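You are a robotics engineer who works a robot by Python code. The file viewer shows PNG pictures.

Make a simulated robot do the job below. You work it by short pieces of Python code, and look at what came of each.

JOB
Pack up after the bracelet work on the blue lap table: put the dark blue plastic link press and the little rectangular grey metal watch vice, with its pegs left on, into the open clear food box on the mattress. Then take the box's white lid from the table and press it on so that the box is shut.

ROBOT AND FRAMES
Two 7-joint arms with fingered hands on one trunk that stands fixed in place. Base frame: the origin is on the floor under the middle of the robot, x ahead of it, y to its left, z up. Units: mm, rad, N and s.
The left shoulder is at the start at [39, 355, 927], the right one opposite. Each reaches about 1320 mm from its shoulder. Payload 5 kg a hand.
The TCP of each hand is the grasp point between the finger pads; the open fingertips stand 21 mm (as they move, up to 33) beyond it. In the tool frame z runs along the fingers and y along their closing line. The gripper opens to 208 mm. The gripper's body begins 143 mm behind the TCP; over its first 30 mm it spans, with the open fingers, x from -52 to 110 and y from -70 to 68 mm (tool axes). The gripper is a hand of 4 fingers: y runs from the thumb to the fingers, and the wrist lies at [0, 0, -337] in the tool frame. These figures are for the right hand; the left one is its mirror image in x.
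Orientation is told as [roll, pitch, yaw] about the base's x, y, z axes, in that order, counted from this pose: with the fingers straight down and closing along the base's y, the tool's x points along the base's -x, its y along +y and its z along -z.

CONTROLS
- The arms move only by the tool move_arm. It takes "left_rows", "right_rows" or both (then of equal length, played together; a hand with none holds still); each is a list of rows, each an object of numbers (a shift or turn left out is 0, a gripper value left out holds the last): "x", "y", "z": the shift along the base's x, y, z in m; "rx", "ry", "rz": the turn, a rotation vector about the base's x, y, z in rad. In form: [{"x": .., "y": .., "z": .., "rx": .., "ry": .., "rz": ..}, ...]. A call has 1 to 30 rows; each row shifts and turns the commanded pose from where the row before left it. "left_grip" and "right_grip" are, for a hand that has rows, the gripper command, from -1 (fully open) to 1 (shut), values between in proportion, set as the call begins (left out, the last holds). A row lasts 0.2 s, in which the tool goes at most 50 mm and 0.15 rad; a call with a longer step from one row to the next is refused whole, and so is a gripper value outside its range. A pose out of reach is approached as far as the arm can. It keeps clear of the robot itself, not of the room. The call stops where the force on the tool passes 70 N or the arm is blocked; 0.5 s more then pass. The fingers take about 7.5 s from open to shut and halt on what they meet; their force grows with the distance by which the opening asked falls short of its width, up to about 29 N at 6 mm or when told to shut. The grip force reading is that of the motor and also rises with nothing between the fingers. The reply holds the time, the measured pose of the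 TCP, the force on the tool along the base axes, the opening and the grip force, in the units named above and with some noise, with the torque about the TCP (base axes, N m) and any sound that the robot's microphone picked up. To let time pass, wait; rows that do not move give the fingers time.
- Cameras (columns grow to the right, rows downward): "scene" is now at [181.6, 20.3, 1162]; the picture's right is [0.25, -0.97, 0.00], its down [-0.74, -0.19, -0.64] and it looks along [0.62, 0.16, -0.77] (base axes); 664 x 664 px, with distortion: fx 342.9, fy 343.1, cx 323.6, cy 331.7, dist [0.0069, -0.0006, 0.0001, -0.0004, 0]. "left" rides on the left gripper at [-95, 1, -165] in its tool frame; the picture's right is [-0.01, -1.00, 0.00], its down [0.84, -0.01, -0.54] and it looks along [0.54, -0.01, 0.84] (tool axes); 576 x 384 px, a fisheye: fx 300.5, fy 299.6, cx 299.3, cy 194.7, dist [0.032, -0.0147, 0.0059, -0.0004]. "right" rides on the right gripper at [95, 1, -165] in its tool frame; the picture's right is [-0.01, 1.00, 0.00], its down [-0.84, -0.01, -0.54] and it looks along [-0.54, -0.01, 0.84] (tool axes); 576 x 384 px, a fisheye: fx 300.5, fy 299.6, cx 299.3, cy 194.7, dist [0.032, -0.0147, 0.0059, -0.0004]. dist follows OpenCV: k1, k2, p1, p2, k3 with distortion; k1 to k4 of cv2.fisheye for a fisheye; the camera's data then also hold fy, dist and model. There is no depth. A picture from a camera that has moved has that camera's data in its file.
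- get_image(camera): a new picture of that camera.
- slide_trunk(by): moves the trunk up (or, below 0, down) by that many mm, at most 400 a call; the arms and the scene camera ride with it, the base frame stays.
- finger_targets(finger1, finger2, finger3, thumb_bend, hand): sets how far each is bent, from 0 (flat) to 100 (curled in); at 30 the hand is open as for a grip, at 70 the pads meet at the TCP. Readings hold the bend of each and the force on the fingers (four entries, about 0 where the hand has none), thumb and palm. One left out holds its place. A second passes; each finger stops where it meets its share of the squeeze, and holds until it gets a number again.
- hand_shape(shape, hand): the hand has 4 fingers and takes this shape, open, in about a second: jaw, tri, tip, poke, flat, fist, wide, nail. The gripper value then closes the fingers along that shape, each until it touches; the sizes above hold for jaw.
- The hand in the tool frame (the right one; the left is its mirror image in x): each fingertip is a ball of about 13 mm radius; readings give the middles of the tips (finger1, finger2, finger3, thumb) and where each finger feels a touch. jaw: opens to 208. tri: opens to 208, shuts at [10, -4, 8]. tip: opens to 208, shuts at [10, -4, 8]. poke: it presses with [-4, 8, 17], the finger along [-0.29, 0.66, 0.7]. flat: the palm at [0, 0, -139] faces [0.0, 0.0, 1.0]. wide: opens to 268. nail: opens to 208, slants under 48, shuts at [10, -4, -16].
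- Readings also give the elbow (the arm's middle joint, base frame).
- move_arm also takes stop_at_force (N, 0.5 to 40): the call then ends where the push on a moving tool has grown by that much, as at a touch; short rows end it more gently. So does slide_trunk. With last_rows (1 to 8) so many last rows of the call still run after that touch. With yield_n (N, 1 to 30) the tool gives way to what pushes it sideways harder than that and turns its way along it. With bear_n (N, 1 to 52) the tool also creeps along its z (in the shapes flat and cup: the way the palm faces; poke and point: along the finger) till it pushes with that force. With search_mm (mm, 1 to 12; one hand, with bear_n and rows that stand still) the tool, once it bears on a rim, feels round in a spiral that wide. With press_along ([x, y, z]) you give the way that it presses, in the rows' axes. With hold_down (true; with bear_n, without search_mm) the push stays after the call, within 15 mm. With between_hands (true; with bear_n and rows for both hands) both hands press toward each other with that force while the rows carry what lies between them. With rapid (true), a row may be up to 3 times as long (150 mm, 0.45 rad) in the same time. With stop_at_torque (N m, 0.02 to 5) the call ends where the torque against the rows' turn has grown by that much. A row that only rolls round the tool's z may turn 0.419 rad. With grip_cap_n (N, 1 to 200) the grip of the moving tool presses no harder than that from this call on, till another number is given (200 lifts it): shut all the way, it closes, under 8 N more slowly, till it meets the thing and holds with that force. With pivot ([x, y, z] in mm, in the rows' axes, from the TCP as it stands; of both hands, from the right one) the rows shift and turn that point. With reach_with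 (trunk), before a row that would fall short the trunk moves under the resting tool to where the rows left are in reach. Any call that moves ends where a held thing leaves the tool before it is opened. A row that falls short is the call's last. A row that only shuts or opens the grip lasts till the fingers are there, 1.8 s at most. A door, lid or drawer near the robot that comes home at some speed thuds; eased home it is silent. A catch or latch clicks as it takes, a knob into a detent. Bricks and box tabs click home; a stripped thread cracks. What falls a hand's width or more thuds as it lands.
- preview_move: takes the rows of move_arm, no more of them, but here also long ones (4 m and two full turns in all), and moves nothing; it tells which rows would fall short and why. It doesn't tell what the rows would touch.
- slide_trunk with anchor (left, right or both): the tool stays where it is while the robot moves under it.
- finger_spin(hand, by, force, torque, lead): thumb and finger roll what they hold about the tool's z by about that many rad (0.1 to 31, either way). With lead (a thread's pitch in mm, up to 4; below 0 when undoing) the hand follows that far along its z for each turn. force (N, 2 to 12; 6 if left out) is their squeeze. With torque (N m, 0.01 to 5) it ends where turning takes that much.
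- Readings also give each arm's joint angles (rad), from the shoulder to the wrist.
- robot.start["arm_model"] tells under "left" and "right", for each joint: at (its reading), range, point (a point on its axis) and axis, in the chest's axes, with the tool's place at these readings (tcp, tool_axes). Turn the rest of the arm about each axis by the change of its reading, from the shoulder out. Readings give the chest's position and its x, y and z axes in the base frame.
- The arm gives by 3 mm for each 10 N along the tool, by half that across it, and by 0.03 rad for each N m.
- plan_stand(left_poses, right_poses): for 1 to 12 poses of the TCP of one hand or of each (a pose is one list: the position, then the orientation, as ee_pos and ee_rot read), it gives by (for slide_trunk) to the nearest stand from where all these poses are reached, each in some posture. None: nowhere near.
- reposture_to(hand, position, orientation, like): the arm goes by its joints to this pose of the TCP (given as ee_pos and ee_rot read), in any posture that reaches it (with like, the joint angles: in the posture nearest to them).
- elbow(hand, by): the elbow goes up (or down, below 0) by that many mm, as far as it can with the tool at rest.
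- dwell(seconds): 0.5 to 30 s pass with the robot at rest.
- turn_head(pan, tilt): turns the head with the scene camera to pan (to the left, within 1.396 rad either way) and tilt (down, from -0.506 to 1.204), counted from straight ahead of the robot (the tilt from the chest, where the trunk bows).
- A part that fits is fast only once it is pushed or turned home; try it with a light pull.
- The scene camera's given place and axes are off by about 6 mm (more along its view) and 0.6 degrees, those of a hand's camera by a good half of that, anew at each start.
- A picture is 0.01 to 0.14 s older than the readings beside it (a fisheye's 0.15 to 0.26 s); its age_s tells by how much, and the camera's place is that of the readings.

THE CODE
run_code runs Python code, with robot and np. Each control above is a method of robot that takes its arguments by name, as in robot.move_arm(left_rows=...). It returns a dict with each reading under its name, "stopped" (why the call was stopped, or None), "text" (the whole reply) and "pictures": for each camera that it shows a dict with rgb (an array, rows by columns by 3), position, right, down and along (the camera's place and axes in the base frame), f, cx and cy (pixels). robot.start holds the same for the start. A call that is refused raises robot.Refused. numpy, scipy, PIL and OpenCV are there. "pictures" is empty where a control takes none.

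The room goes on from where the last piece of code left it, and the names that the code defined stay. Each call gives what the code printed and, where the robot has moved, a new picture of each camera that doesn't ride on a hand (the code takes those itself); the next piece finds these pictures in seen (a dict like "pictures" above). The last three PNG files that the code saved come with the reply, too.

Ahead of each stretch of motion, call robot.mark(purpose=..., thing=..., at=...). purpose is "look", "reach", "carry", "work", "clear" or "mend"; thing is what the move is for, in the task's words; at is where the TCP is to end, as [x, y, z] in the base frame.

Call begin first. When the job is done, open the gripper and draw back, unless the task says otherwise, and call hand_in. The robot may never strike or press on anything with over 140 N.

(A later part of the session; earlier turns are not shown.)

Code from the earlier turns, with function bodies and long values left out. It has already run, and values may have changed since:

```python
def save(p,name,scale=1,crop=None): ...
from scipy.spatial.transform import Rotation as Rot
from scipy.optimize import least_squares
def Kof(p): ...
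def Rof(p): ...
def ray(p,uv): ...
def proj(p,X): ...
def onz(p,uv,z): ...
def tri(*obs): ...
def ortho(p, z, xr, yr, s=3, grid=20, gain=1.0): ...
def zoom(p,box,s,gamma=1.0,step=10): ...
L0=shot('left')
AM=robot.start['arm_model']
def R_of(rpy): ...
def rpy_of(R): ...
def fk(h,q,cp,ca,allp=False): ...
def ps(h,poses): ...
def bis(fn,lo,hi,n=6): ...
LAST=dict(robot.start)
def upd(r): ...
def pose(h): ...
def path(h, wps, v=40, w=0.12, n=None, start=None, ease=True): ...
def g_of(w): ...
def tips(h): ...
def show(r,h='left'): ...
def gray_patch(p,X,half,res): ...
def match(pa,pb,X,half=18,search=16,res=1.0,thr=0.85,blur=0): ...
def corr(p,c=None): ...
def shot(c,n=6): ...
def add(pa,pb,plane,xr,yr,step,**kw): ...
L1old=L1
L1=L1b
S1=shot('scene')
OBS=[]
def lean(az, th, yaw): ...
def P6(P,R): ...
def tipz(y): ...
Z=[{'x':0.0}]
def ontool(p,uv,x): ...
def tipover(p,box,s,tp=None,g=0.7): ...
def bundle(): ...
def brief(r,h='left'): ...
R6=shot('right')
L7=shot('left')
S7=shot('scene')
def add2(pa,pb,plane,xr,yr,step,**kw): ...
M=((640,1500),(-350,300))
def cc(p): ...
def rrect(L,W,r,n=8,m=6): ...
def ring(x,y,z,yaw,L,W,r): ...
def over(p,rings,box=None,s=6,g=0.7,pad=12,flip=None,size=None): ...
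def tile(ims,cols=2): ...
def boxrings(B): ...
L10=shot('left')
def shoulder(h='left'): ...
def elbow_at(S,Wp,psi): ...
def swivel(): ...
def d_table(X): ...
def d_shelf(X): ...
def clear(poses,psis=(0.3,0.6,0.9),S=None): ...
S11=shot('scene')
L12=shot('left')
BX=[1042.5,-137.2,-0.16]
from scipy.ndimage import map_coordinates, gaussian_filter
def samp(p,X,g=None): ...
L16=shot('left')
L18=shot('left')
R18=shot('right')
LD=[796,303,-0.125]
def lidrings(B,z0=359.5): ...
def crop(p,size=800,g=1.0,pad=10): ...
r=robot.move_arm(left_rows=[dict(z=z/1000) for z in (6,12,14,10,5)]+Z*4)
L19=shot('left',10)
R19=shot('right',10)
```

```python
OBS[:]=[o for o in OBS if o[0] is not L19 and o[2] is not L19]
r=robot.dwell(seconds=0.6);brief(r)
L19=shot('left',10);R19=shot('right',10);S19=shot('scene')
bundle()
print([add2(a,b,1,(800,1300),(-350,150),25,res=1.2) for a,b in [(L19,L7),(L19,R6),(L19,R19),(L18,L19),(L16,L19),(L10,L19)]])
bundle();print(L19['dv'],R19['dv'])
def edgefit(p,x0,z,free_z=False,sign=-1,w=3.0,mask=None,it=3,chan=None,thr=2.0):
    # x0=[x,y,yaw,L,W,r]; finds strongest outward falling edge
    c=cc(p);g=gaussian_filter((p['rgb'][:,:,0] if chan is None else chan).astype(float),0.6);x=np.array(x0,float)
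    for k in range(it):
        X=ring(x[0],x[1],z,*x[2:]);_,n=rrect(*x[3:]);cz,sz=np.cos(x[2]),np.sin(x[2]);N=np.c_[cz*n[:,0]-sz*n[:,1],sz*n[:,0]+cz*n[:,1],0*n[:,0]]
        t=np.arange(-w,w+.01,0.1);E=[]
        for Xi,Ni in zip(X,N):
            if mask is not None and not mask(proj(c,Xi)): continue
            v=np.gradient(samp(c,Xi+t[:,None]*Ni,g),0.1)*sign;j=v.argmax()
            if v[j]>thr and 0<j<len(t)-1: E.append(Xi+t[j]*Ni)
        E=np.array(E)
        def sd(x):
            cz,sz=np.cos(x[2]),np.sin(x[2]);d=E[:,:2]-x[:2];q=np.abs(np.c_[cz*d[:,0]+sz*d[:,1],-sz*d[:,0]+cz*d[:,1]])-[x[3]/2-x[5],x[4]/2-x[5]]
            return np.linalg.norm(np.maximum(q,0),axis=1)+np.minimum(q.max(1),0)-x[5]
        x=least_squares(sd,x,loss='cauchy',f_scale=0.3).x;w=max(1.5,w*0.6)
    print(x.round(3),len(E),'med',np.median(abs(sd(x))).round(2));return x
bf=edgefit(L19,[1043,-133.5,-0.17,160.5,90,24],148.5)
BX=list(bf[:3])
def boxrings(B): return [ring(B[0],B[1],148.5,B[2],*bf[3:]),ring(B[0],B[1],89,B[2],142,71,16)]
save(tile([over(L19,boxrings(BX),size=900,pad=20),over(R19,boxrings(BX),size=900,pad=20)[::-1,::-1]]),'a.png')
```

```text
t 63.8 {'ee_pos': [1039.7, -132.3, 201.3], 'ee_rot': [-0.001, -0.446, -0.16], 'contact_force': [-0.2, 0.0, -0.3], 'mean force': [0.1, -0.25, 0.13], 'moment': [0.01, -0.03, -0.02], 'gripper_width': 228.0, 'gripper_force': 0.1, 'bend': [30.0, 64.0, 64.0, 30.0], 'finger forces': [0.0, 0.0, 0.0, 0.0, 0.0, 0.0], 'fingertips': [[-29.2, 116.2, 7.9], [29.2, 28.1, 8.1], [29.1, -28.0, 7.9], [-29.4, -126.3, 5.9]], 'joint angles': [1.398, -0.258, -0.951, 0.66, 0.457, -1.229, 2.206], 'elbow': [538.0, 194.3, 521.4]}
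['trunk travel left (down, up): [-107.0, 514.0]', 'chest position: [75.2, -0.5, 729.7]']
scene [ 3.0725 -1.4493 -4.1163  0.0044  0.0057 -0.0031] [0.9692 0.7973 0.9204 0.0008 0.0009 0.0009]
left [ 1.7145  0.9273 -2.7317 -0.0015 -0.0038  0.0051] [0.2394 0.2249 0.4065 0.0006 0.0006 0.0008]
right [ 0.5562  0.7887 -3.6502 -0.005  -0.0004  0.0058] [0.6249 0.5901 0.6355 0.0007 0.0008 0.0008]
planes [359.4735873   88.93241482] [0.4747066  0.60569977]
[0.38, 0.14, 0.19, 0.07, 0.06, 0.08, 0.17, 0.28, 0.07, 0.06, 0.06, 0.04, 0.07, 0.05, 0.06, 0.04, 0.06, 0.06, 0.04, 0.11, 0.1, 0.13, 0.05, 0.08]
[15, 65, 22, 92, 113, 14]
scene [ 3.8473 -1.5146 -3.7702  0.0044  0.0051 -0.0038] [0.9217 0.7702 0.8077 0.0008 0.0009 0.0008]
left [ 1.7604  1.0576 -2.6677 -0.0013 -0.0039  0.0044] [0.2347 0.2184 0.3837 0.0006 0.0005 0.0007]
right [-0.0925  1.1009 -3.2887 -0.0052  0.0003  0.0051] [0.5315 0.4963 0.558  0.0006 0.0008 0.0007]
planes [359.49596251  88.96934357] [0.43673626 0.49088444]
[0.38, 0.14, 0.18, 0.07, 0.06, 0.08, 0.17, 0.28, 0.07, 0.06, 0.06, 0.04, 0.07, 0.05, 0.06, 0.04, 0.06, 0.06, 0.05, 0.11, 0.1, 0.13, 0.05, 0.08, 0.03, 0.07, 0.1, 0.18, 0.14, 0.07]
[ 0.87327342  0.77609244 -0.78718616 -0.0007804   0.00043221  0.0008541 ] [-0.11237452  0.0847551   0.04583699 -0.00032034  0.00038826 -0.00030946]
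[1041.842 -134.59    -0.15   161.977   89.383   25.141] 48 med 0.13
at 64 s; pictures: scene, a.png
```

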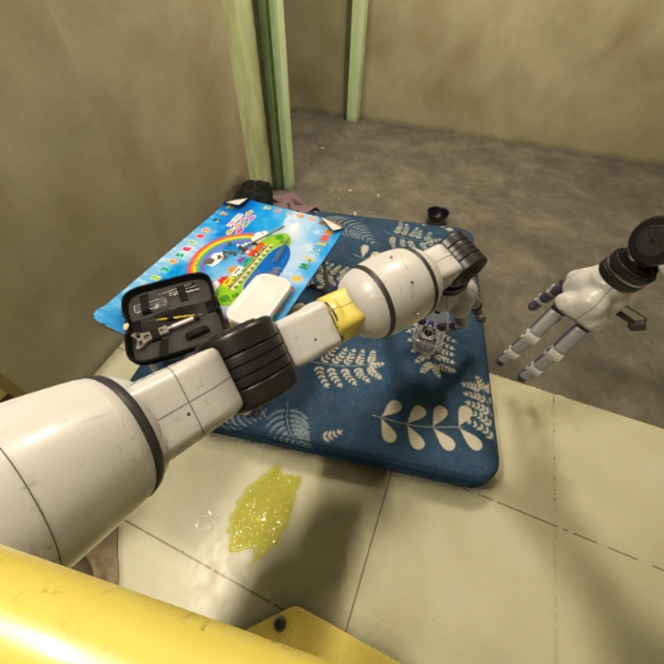

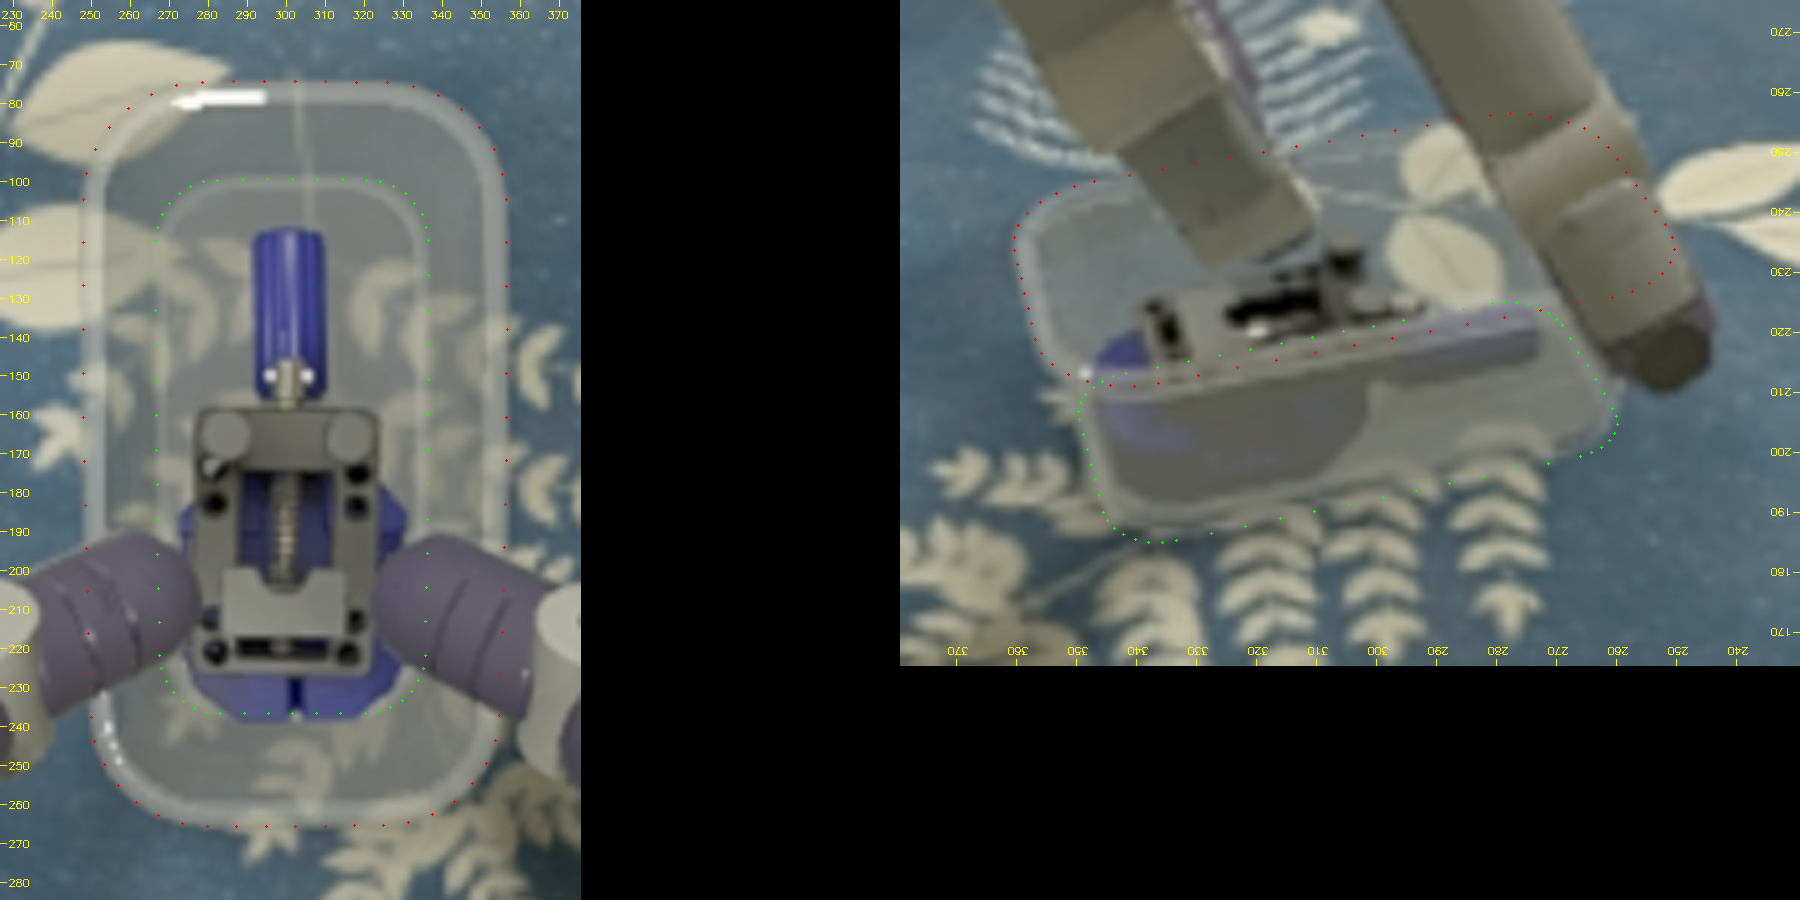

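```python
gl=L0['rgb'].astype(float);wh=gl.min(2)-1.0*(gl.max(2)-gl.min(2))
lf=edgefit(L0,[797,300,-0.14,167,96,27],383,chan=wh,w=4)
yl=lf[2];Rl=R_of([0,-0.5,yl]);Tl=np.array([lf[0],lf[1],377.5])-Rl@np.array([29,0,8.5]);print(Tl)
for S in [(38,355,927),(20,355,1000),(20,355,1080)]:
    clear([(Tl+[0,0,50],Rl),(Tl,Rl)],S=np.array(S,float))
print(swivel())
```

```text
[795.589 299.61   -0.146 172.412  97.519  30.093] 57 med 0.13
[816.73761886 296.50765542 398.8627924 ]
[817. 297. 449.] 646 [160. 118. 178.  17. 204. -66.] hand 0.0
[817. 297. 399.] 662 [137. 121. 150.  22. 171. -59.] hand 0.0
[817. 297. 449.] 687 [192. 126. 206.  30. 226. -49.] hand 0.0
[817. 297. 399.] 707 [162. 130. 172.  37. 186. -40.] hand 0.0
[817. 297. 449.] 721 [218. 133. 227.  41. 240. -34.] hand 0.0
[817. 297. 399.] 745 [181. 138. 188.  50. 195. -23.] hand 0.0
(np.float64(0.7400000000000002), np.float64(2.5529967868951733))
at 64 s; pictures: none, as the robot has not moved
```

```python
robot.mark(purpose='reach',thing="box's white lid",at=Tl.round().tolist())
r=robot.slide_trunk(by=270);brief(r,'both');print(r['chest axes'],shoulder(),swivel())
def ik(P,R,psi,q0=None):
    cp,ca=np.array(LAST['chest position']),LAST['chest axes'];S=shoulder();E=elbow_at(S,P-337*R[:,2],psi)
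    def f(q):
        p,T,pts=fk('left',q,cp,ca,True)
        return np.r_[p-P,300*Rot.from_matrix(T@R.T).as_rotvec(),0.1*(pts[3]-E)]
    rg=np.array(AM['left']['range'])
    s=least_squares(f,np.array(LAST['left_joint angles']) if q0 is None else q0,bounds=(rg[:,0],rg[:,1]));return s.x,s.cost
Tl=np.array([795,299.3,377.5])-Rl@np.array([29,0,8.5])
q1,c=ik(Tl+[0,0,75],Rl,0.25);print(q1,c)
q0=np.array(LAST['left_joint angles'])
for t in np.linspace(0,1,11):
    p,T,pts=fk('left',q0+(q1-q0)*t,np.array(LAST['chest position']),LAST['chest axes'],True)
    tt=np.linspace(0,1,15)[:,None];X=np.vstack([pts[1]+(pts[3]-pts[1])*tt,pts[3]+(pts[5]-pts[3])*tt])
    print(p.round(),rpy_of(T).round(2),pts[3].round(),round(d_table(X).min()-90),round(d_shelf(X).min()-90),round(d_table(np.array(LAST['left_fingertips'])@T.T+p).min()-17))
```

```text
t 67.7 {'ee_pos': [1077.3, -132.6, 704.2], 'ee_rot': [0.046, -0.671, -0.186], 'contact_force': [0.5, -0.5, 0.1], 'moment': [0.04, 0.04, 0.04], 'gripper_width': 228.0, 'gripper_force': 0.0, 'bend': [30.0, 64.0, 64.0, 30.0], 'finger forces': [0.0, 0.0, 0.0, 0.0, 0.0, 0.0], 'fingertips': [[-29.2, 116.2, 7.9], [29.2, 28.1, 8.1], [29.1, -28.0, 7.9], [-29.4, -126.3, 5.9]], 'joint angles': [1.393, -0.274, -0.984, 0.59, 0.506, -1.19, 2.196], 'elbow': [505.7, 187.5, 916.0]}
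t 67.7 {'ee_pos': [949.2, -359.3, 540.5], 'ee_rot': [0.0, -0.257, 1.148], 'contact_force': [0.4, 0.2, 0.7], 'moment': [0.03, -0.02, -0.01], 'gripper_width': 207.8, 'gripper_force': 0.0, 'bend': [30.0, 30.0, 30.0, 30.0], 'finger forces': [0.0, 0.0, 0.0, 0.0, 0.0, 0.0], 'fingertips': [[29.9, 116.0, 9.5], [-28.6, 116.7, 9.3], [-29.6, -115.8, 8.7], [28.7, -116.6, 7.6]], 'joint angles': [1.288, 0.534, -1.192, 0.984, -1.738, 1.405, 0.805], 'elbow': [465.9, -587.7, 868.8]}
['trunk travel left (down, up): [-377.0, 244.0]', 'chest position: [8.9, -0.5, 998.4]', 'the left hand was carried 37.0 mm aside']
[[0.9994, 0.0, -0.0354], [0.0, 1.0, 0.0], [0.0354, 0.0, 0.9994]] [ 28.888 354.8   997.692] (np.float64(0.8999999999999999), np.float64(1.4471476877576805))
[ 0.42938777  0.16640393 -0.21882495  1.79941742  0.20753762 -1.64470397  1.69808622] 4.598344405156913e-05
[1077. -133.  704.] [ 0.04 -0.67 -0.18] [505. 187. 916.] 449 244 384
[1052. -130.  662.] [ 0.   -0.62 -0.21] [502. 210. 870.] 400 244 345
[1029. -118.  628.] [-0.04 -0.59 -0.22] [494. 234. 825.] 354 244 309
[1009.  -95.  599.] [-0.08 -0.56 -0.22] [481. 258. 780.] 310 244 271
[989. -62. 574.] [-0.1  -0.54 -0.22] [462. 282. 737.] 272 244 230
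[969. -19. 552.] [-0.12 -0.53 -0.21] [438. 306. 696.] 243 243 187
[947.  33. 531.] [-0.13 -0.52 -0.19] [410. 331. 658.] 219 222 144
[922.  92. 512.] [-0.12 -0.52 -0.18] [377. 356. 623.] 202 201 111
[893. 157. 495.] [-0.09 -0.51 -0.16] [340. 381. 593.] 193 180 81
[858. 225. 482.] [-0.05 -0.51 -0.15] [299. 406. 567.] 192 160 58
[816. 296. 474.] [-0.   -0.5  -0.15] [256. 431. 546.] 201 140 26
at 68 s; pictures: scene
```

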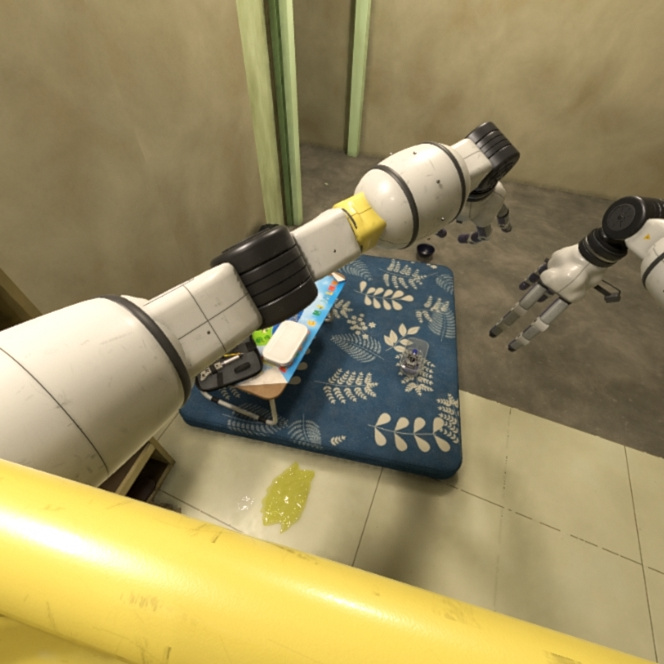

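```python
r=robot.reposture_to(hand='left',position=(Tl+[0,0,75]).tolist(),orientation=rpy_of(Rl).tolist(),like=q1.tolist());brief(r)
r=robot.dwell(seconds=0.6);brief(r);print(swivel())
L20=shot('left');S20=shot('scene');R20=shot('right');save(L20,'l.png',2)
```

```text
t 72.2 {'ee_pos': [817.4, 297.4, 473.1], 'ee_rot': [-0.005, -0.509, -0.148], 'contact_force': [-0.2, -0.8, -0.9], 'moment': [-0.02, -0.06, 0.0], 'gripper_width': 228.2, 'gripper_force': 0.1, 'bend': [30.0, 64.0, 64.0, 30.0], 'finger forces': [0.1, 0.1, 0.1, 0.0, 0.1, 0.1], 'fingertips': [[-29.2, 116.2, 7.9], [29.2, 28.1, 8.1], [29.1, -28.0, 7.9], [-29.4, -126.3, 5.9]], 'joint angles': [0.419, 0.145, -0.197, 1.803, 0.19, -1.641, 1.67], 'elbow': [255.0, 422.2, 544.4]}
['trunk travel left (down, up): [-377.0, 244.0]', 'chest position: [9.6, 0.2, 998.6]']
t 72.8 {'ee_pos': [817.5, 297.1, 472.9], 'ee_rot': [-0.001, -0.503, -0.149], 'contact_force': [0.4, 1.2, 0.9], 'mean force': [-0.33, 0.22, -0.04], 'moment': [0.04, 0.03, -0.01], 'gripper_width': 228.2, 'gripper_force': 0.2, 'bend': [30.0, 64.0, 64.0, 30.0], 'finger forces': [0.0, 0.0, 0.0, 0.0, 0.0, 0.1], 'fingertips': [[-29.2, 116.2, 7.9], [29.2, 28.1, 8.1], [29.1, -28.0, 7.9], [-29.4, -126.3, 5.9]], 'joint angles': [0.421, 0.145, -0.199, 1.799, 0.188, -1.644, 1.672], 'elbow': [254.7, 421.2, 544.5]}
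['trunk travel left (down, up): [-377.0, 244.0]', 'chest position: [9.6, 0.1, 998.6]']
(np.float64(0.2200000000000002), np.float64(1.2796764714454196))
at 73 s; pictures: scene, l.png
```

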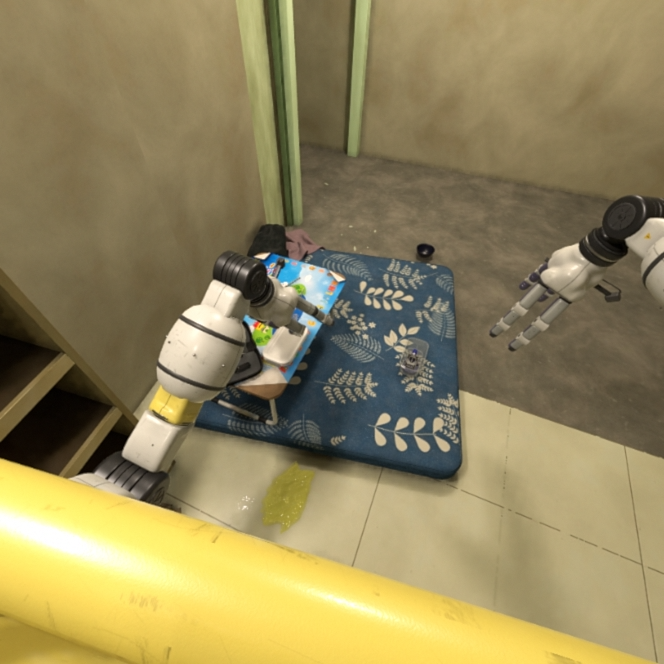

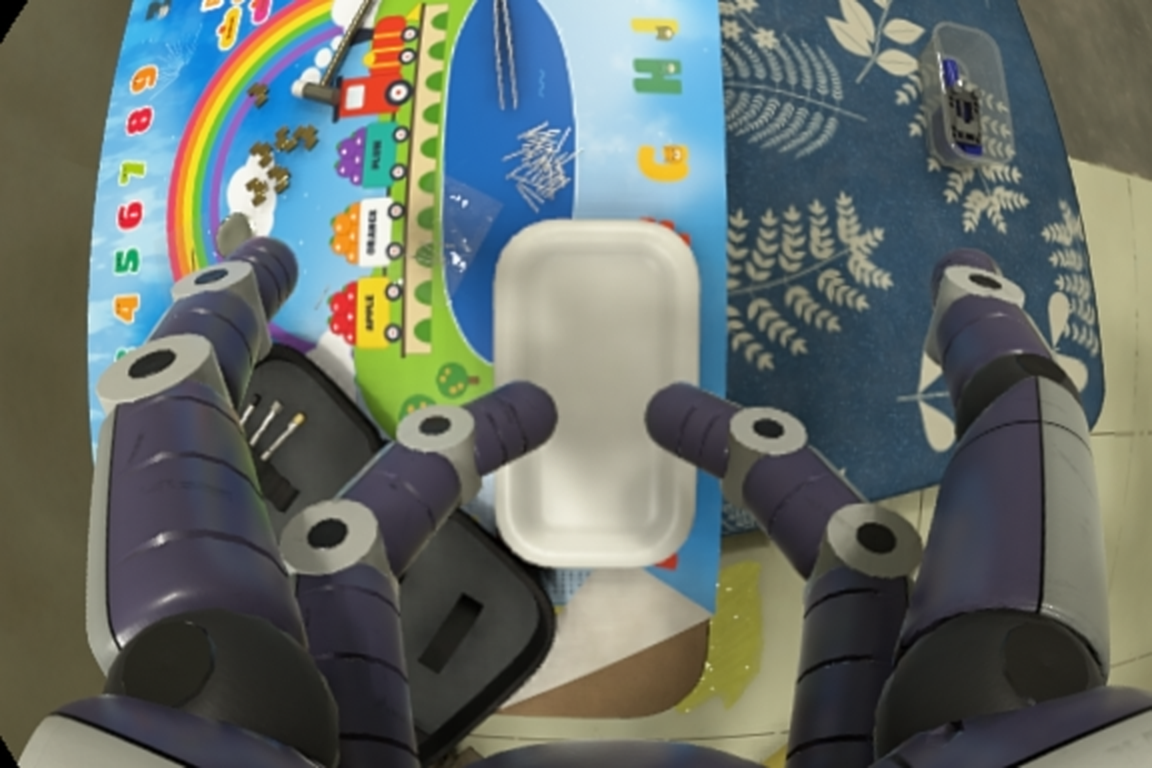

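```python
print(add2(L20,L1,0,(760,1100),(220,620),15),add2(L20,L0,0,(760,1100),(220,620),15),add2(L20,R6,1,*M,30,res=1.6),add2(L20,L19,1,*M,30,res=1.6))
bundle();print(L20['dv'])
def white(p):
    g=p['rgb'].astype(float);return g.min(2)-1.0*(g.max(2)-g.min(2))
lf=edgefit(L20,[795,299,-0.146,168,96,27],381,chan=white(L20),w=4,mask=lambda u:not(185<u[1]<240))
def lidrings(B,dz=0):
    c,s=np.cos(B[2]),np.sin(B[2])
    tab=np.array([[B[0]+c*a-s*b,B[1]+s*a+c*b,359.5+dz] for a in(-lf[3]/2,lf[3]/2) for b in np.linspace(-24,24,7)])
    return [ring(B[0],B[1],381+dz,B[2],*lf[3:]),ring(B[0],B[1],367+dz,B[2],*lf[3:]),tab]
save(tile([over(p,lidrings(lf),size=750,g=1,pad=6) for p in (L20,L1,S11,L12)]),'a.png')
```

```text
123 99 84 17
scene [ 3.8261 -1.1846 -2.9148  0.0049  0.0053 -0.0041] [0.8663 0.7207 0.7646 0.0007 0.0009 0.0008]
left [ 1.8042  1.2233 -2.6473 -0.0008 -0.0042  0.0045] [0.2269 0.2078 0.3798 0.0005 0.0005 0.0006]
right [-0.0739  1.317  -2.9456 -0.0053  0.0001  0.0051] [0.5132 0.4859 0.5375 0.0006 0.0007 0.0007]
planes [359.40593639  89.22091286] [0.41318467 0.47448764]
[0.31, 0.15, 0.18, 0.07, 0.05, 0.08, 0.17, 0.27, 0.07, 0.06, 0.06, 0.04, 0.07, 0.05, 0.06, 0.04, 0.06, 0.06, 0.05, 0.12, 0.1, 0.13, 0.05, 0.08, 0.03, 0.06, 0.09, 0.18, 0.14, 0.08, 0.13, 0.08, 0.06, 0.12]
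[-0.74276183  0.67711123 -0.23654744 -0.00060181 -0.00112491  0.00111871]
[796.498 300.398  -0.148 172.457  99.426  30.677] 52 med 0.19
at 73 s; pictures: a.png
```

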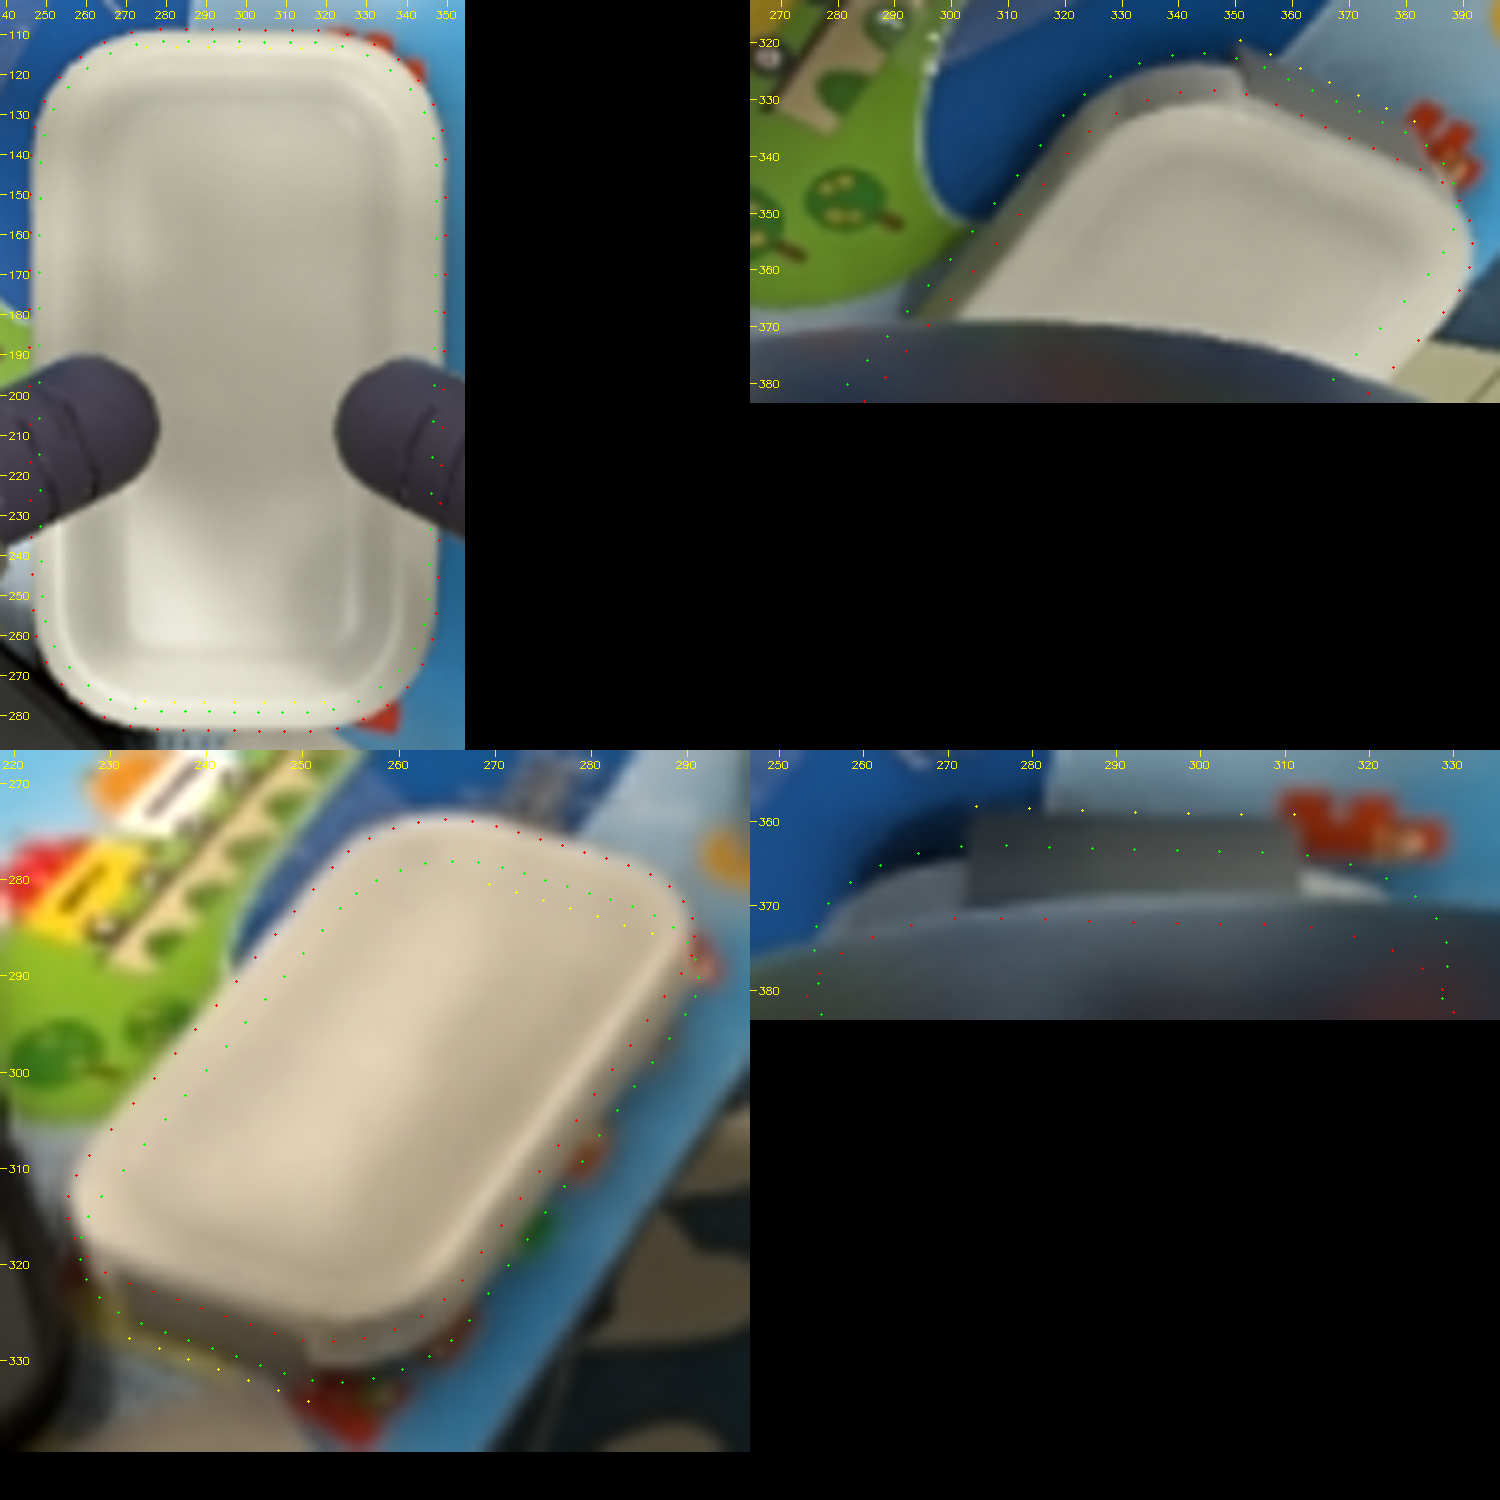

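```python
yl=-0.148;Rl=R_of([0,-0.5,yl]);Tl=np.array([796.7,300,378])-Rl@np.array([29,0,8.3]);print(Tl)
rows=path('left',[(Tl+[0,0,32],Rl)],n=15)
r=robot.move_arm(left_rows=rows,left_grip=g_of(114));brief(r)
ft=np.array(r['left_fingertips'])
if abs(ft[1,1])>66 and abs(ft[2,1])>66 and r['left_elbow'][1]<520:
    r=robot.move_arm(left_rows=[dict(z=-z/1000) for z in (5,9,9,6,3)]+Z*2);brief(r)
print(tips('left'))
L21=shot('left');save(L21,'l.png',2)
```

```text
[817.93594454 296.83392985 399.18727588]
t 76.0 {'ee_pos': [816.9, 297.2, 431.6], 'ee_rot': [-0.001, -0.503, -0.149], 'contact_force': [-0.5, 0.8, 0.6], 'moment': [-0.02, 0.02, 0.03], 'gripper_width': 113.5, 'gripper_force': 0.1, 'bend': [48.0, 48.0, 48.0, 48.0], 'finger forces': [0.0, 0.0, 0.0, 0.0, 0.1, 0.0], 'fingertips': [[-28.7, 70.0, 8.9], [28.8, 69.5, 8.1], [29.0, -69.2, 8.1], [-28.4, -69.6, 8.2]], 'joint angles': [0.384, 0.14, -0.199, 1.756, 0.176, -1.564, 1.662], 'elbow': [236.3, 418.2, 536.4]}
['trunk travel left (down, up): [-377.0, 244.0]', 'chest position: [9.7, 0.1, 998.6]']
t 77.7 {'ee_pos': [815.8, 295.3, 400.6], 'ee_rot': [0.001, -0.501, -0.147], 'contact_force': [-0.2, 0.2, -0.4], 'mean force': [0.21, -0.33, -0.56], 'moment': [0.02, 0.01, -0.02], 'gripper_width': 113.5, 'gripper_force': 0.0, 'bend': [48.0, 48.0, 48.0, 48.0], 'finger forces': [0.0, 0.1, 0.0, 0.0, 0.0, 0.1], 'fingertips': [[-28.7, 70.0, 8.9], [28.8, 69.5, 8.1], [29.0, -69.2, 8.1], [-28.4, -69.6, 8.2]], 'joint angles': [0.361, 0.143, -0.209, 1.719, 0.169, -1.506, 1.665], 'elbow': [224.0, 422.1, 530.7]}
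['trunk travel left (down, up): [-377.0, 244.0]', 'chest position: [9.6, 0.1, 998.7]']
[[855.2 360.2 406.6]
 [804.8 367.2 379.7]
 [784.4 230.  379.5]
 [834.2 222.2 407. ]]
at 78 s; pictures: scene, l.png
```

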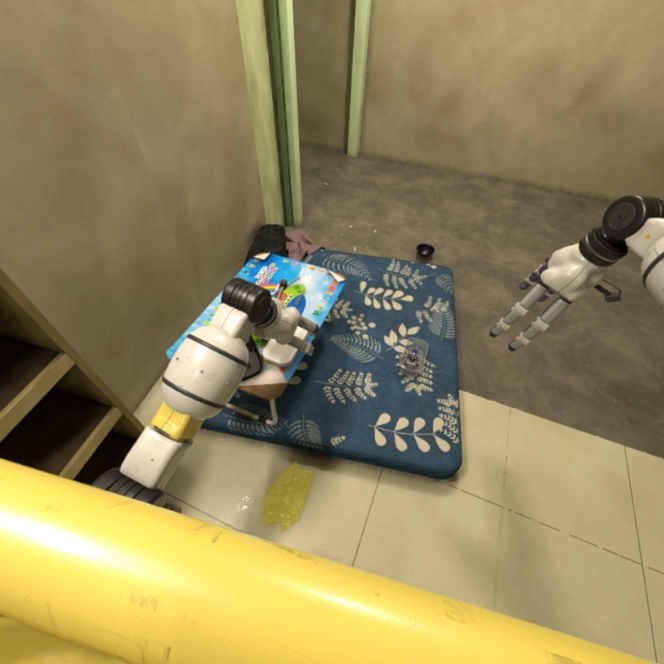

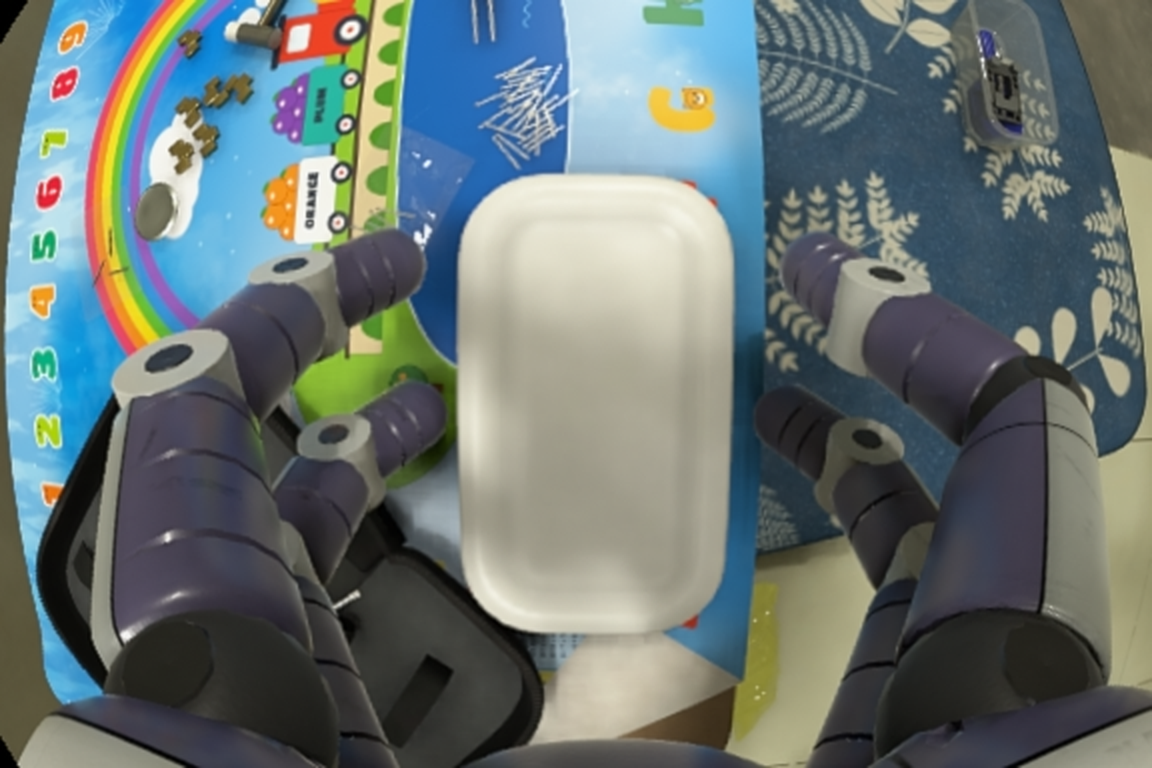

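```python
print(add2(L21,L20,0,(760,1100),(220,620),15));bundle()
for z in (381,383,385,387):
    print(z);edgefit(L20,lf,z,chan=white(L20),w=3,mask=lambda u:not(185<u[1]<240));edgefit(L21,lf,z,chan=white(L21),w=3)
r=robot.move_arm(left_rows=[dict(x=0.0008,y=0.001,z=-0.001)]*2+Z*3,left_grip=g_of(88));brief(r);print(tips('left'))
```

```text
138
scene [ 3.6239 -1.2732 -3.1362  0.0048  0.0054 -0.0039] [0.8527 0.7124 0.7511 0.0007 0.0009 0.0008]
left [ 1.8291  1.2123 -2.671  -0.0007 -0.0043  0.0047] [0.2243 0.2067 0.3785 0.0005 0.0004 0.0006]
right [ 0.0149  1.2782 -3.0398 -0.0053  0.0001  0.0053] [0.5082 0.4836 0.5346 0.0006 0.0007 0.0007]
planes [359.47068647  89.18479097] [0.40830238 0.46989898]
[0.31, 0.15, 0.18, 0.07, 0.05, 0.08, 0.17, 0.27, 0.07, 0.06, 0.06, 0.04, 0.07, 0.05, 0.06, 0.04, 0.06, 0.06, 0.05, 0.11, 0.1, 0.13, 0.05, 0.08, 0.04, 0.06, 0.08, 0.18, 0.14, 0.08, 0.13, 0.08, 0.06, 0.12, 0.08]
381
[796.517 300.576  -0.148 172.573  99.462  30.758] 52 med 0.18
[796.164 300.707  -0.15  173.056  99.875  30.562] 64 med 0.1
383
[796.651 300.551  -0.148 171.312  98.772  30.515] 52 med 0.17
[796.357 300.669  -0.15  171.444  98.945  30.306] 64 med 0.1
385
[796.835 300.518  -0.148 170.128  98.071  30.28 ] 52 med 0.17
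[796.575 300.625  -0.15  169.78   98.013  30.008] 64 med 0.11
387
[797.006 300.485  -0.148 168.831  97.386  30.028] 52 med 0.18
[796.775 300.584  -0.15  168.179  97.075  29.703] 64 med 0.1
t 79.1 {'ee_pos': [816.9, 297.7, 399.6], 'ee_rot': [0.001, -0.501, -0.148], 'contact_force': [-0.5, 0.4, 1.1], 'mean force': [-0.18, 0.07, 0.8], 'moment': [-0.02, 0.05, -0.05], 'gripper_width': 88.7, 'gripper_force': 0.1, 'bend': [53.0, 52.0, 52.0, 53.0], 'finger forces': [0.0, 3.1, 3.0, 0.0, 0.0, 0.0], 'fingertips': [[-28.8, 56.2, 8.5], [29.8, 59.7, 9.0], [29.2, -59.8, 9.1], [-29.0, -56.3, 8.3]], 'touch': [None, [28.9, 48.9, 8.5], [29.6, -49.1, 9.9], None], 'joint angles': [0.363, 0.145, -0.206, 1.714, 0.175, -1.503, 1.66], 'elbow': [225.9, 422.6, 530.8]}
['trunk travel left (down, up): [-377.0, 244.0]', 'chest position: [9.6, 0.1, 998.7]']
[[854.2 349.  406. ]
 [804.1 360.  377.4]
 [787.1 241.7 377.5]
 [837.7 237.7 406.2]]
at 79 s; pictures: scene
```

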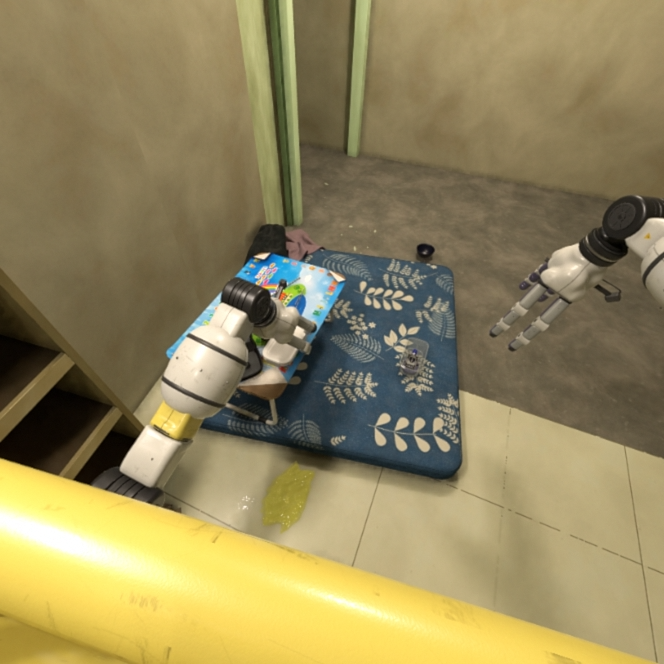

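```python
r=robot.finger_targets(finger2=60,finger3=60,hand='left');brief(r)
robot.mark(purpose='carry',thing="box's white lid",at=[1063,-138,168])
r=robot.move_arm(left_rows=[dict(z=z/1000) for z in (4,10,16,14,8,3)]+Z*3);brief(r);print(tips('left'))
L22=shot('left');R22=shot('right');S22=shot('scene');save(L22,'l.png',2)
```

```text
t 80.0 {'ee_pos': [816.9, 297.7, 399.6], 'ee_rot': [0.001, -0.499, -0.147], 'contact_force': [-0.5, -0.4, 1.2], 'mean force': [-0.25, -0.28, 1.52], 'moment': [-0.02, 0.02, 0.01], 'gripper_width': 97.6, 'gripper_force': 8.0, 'bend': [53.0, 52.0, 52.0, 53.0], 'finger forces': [0.0, 7.7, 7.9, 0.0, 0.0, 0.1], 'fingertips': [[-28.8, 56.2, 8.5], [28.5, 59.9, 8.9], [29.1, -59.1, 8.9], [-29.0, -56.3, 8.3]], 'touch': [None, [29.0, 49.6, 9.0], [29.9, -48.7, 10.1], None], 'joint angles': [0.363, 0.145, -0.206, 1.712, 0.173, -1.503, 1.662], 'elbow': [225.0, 418.8, 532.1]}
['trunk travel left (down, up): [-377.0, 244.0]', 'chest position: [9.5, 0.1, 998.7]']
t 81.9 {'ee_pos': [818.1, 299.9, 452.8], 'ee_rot': [0.001, -0.501, -0.147], 'contact_force': [0.2, 0.1, -1.0], 'mean force': [0.62, -0.03, -0.37], 'moment': [-0.02, -0.06, 0.0], 'gripper_width': 97.6, 'gripper_force': 8.1, 'bend': [53.0, 52.0, 52.0, 53.0], 'finger forces': [0.0, 7.7, 7.7, 0.0, 0.0, 0.1], 'fingertips': [[-28.8, 56.2, 8.5], [28.5, 59.9, 8.9], [29.1, -59.1, 8.9], [-29.0, -56.3, 8.3]], 'touch': [None, [29.1, 48.8, 8.7], [29.3, -48.8, 9.6], None], 'joint angles': [0.407, 0.14, -0.194, 1.772, 0.18, -1.606, 1.662], 'elbow': [248.1, 420.1, 539.7]}
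['trunk travel left (down, up): [-377.0, 244.0]', 'chest position: [9.6, 0.1, 998.7]']
[[855.3 351.2 459.2]
 [806.3 362.2 431.4]
 [788.5 244.6 431. ]
 [839.  239.9 459.4]]
at 82 s; pictures: scene, l.png
```

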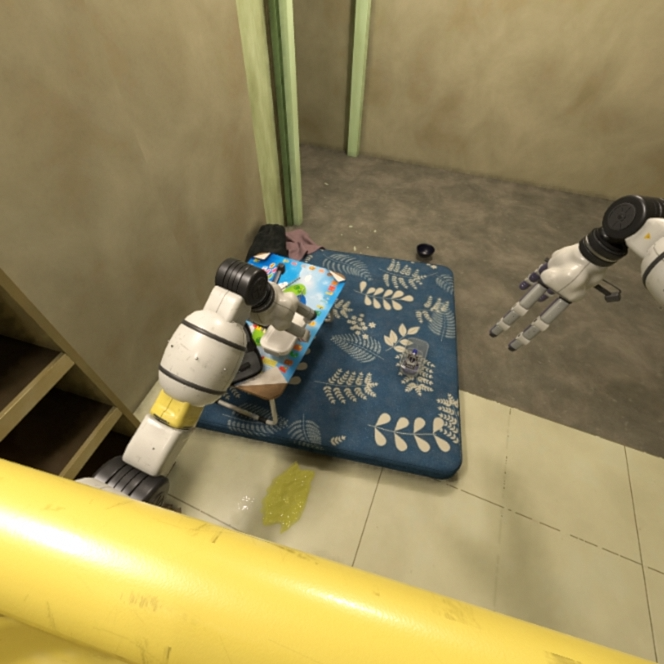

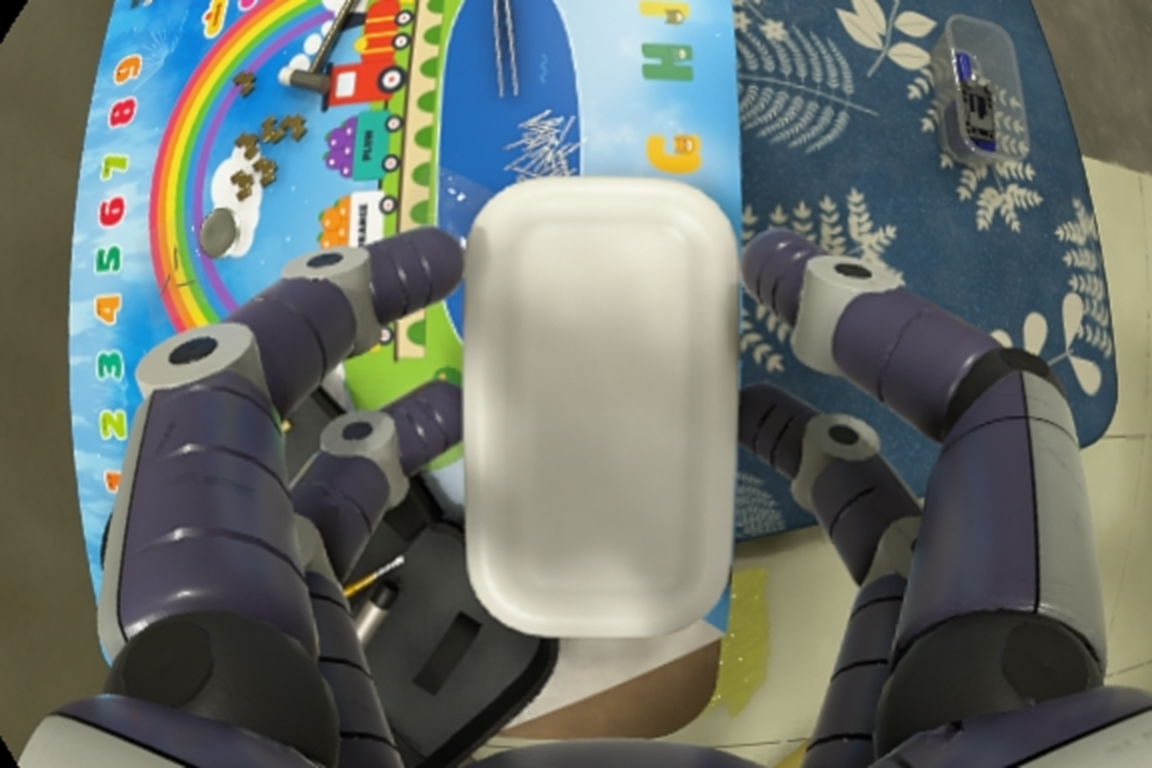

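```python
Tm=np.array([1030,-128,600.])
rows=path('left',[((880,190,520),Rl),(Tm,Rl)],v=38)
print(len(rows),robot.preview_move(left_rows=rows)['text'])
clear(path.poses[::3],psis=(0.2,0.4,0.6))
for S,dz in [((102,355,692),300),((107,355,672),320),((121,355,615),377)]:
    clear([(Tm-[0,0,dz],Rl),(np.array([1063,-138,200.]),Rl),(np.array([1063,-138,168.]),Rl)],S=np.array(S,float))
```

```text
16 every row is in reach
left fingertips at the last pose, as now bent (base frame): [[1067.0, -79.0, 607.0], [1017.0, -68.0, 579.0], [1000.0, -185.0, 579.0], [1050.0, -190.0, 607.0]]
[823. 291. 459.] 680 [190. 160. 197.  92. 208.  29.] hand 7.0
[865. 219. 507.] 712 [199. 188. 205. 124. 220.  65.] hand 63.0
[912. 128. 543.] 767 [214. 235. 214. 177. 228. 125.] hand 125.0
[957.  35. 573.] 833 [248. 243. 242. 243. 252. 200.] hand 190.0
[1002.  -62.  594.] 909 [321. 243. 314. 243. 318. 243.] hand 268.0
[1030. -128.  600.] 963 [415. 243. 411. 243. 412. 243.] hand 321.0
[1030. -128.  300.] 900 [ 60. 235.  39. 235.  55. 235.] hand 226.0
[1063. -138.  200.] 949 [ 78. 235.  63. 235.  65. 235.] hand 232.0
[1063. -138.  168.] 956 [ 79. 235.  64. 235.  63. 235.] hand 232.0
[1030. -128.  280.] 896 [ 47. 234.  18. 234.  34. 234.] hand 226.0
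[1063. -138.  200.] 941 [ 63. 234.  41. 234.  42. 234.] hand 232.0
[1063. -138.  168.] 947 [ 63. 234.  42. 234.  40. 234.] hand 232.0
[1030. -128.  223.] 884 [ 27. 232. -24. 232. -30. 232.] hand 226.0
[1063. -138.  200.] 920 [ 33. 232.  -7. 232. -13. 232.] hand 232.0
[1063. -138.  168.] 925 [ 35. 232.  -6. 232. -20. 232.] hand 232.0
at 82 s; pictures: scene
```

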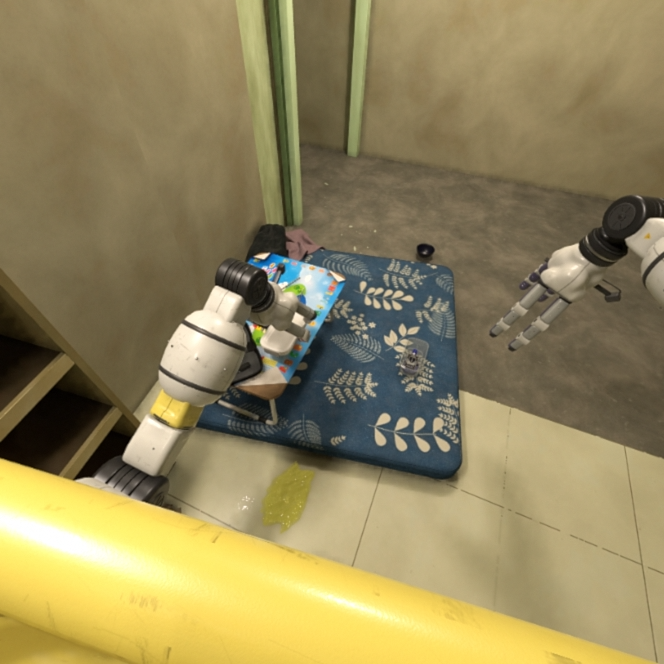

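```python
Tm=np.array([1026,-128,575.])
rows=path('left',[((880,190,510),Rl),(Tm,Rl)],v=38)
print(robot.preview_move(left_rows=rows)['text'][:80])
r=robot.move_arm(left_rows=rows);brief(r)
if r['stopped'] is None:
    r=robot.slide_trunk(by=-290);brief(r,'both')
    r=robot.dwell(seconds=0.6);upd(r);print(swivel(),shoulder())
L23=shot('left');R23=shot('right');save(L23,'l.png',2);save(R23['rgb'][::-1,::-1],'r.png',2)
```

```text
every row is in reach
left fingertips at the last pose, as now bent (base frame)
t 83.8 {'ee_pos': [819.1, 296.3, 452.1], 'ee_rot': [0.015, -0.5, -0.144], 'contact_force': [0.6, 0.4, -0.8], 'moment': [0.0, -0.02, -0.01], 'gripper_width': 98.0, 'gripper_force': 8.1, 'bend': [53.0, 52.0, 52.0, 53.0], 'finger forces': [0.0, 7.9, 7.8, 0.1, 0.0, 0.0], 'fingertips': [[-28.4, 56.9, 7.3], [28.5, 59.9, 8.9], [29.1, -59.1, 8.9], [-29.5, -56.0, 9.2]], 'touch': [None, [28.4, 48.4, 8.8], [28.9, -49.0, 8.3], None], 'joint angles': [0.553, 0.471, -0.583, 1.772, 0.445, -1.487, 2.049], 'elbow': [284.1, 566.8, 613.2]}
['the left forearm leant on something, up to 56 N', 'trunk travel left (down, up): [-377.0, 244.0]', 'chest position: [9.7, 0.3, 999.0]', 'hardest press of base, trunk or arm so far: 42 N', 'stops so far: 1', 'stopped in row 1 (left hand): the arm was blocked (forearm on something outside); the commanded pose is now the measured one']
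at 84 s; hardest press of base, trunk or arm so far: 42 N; pictures: scene, l.png, r.png
```

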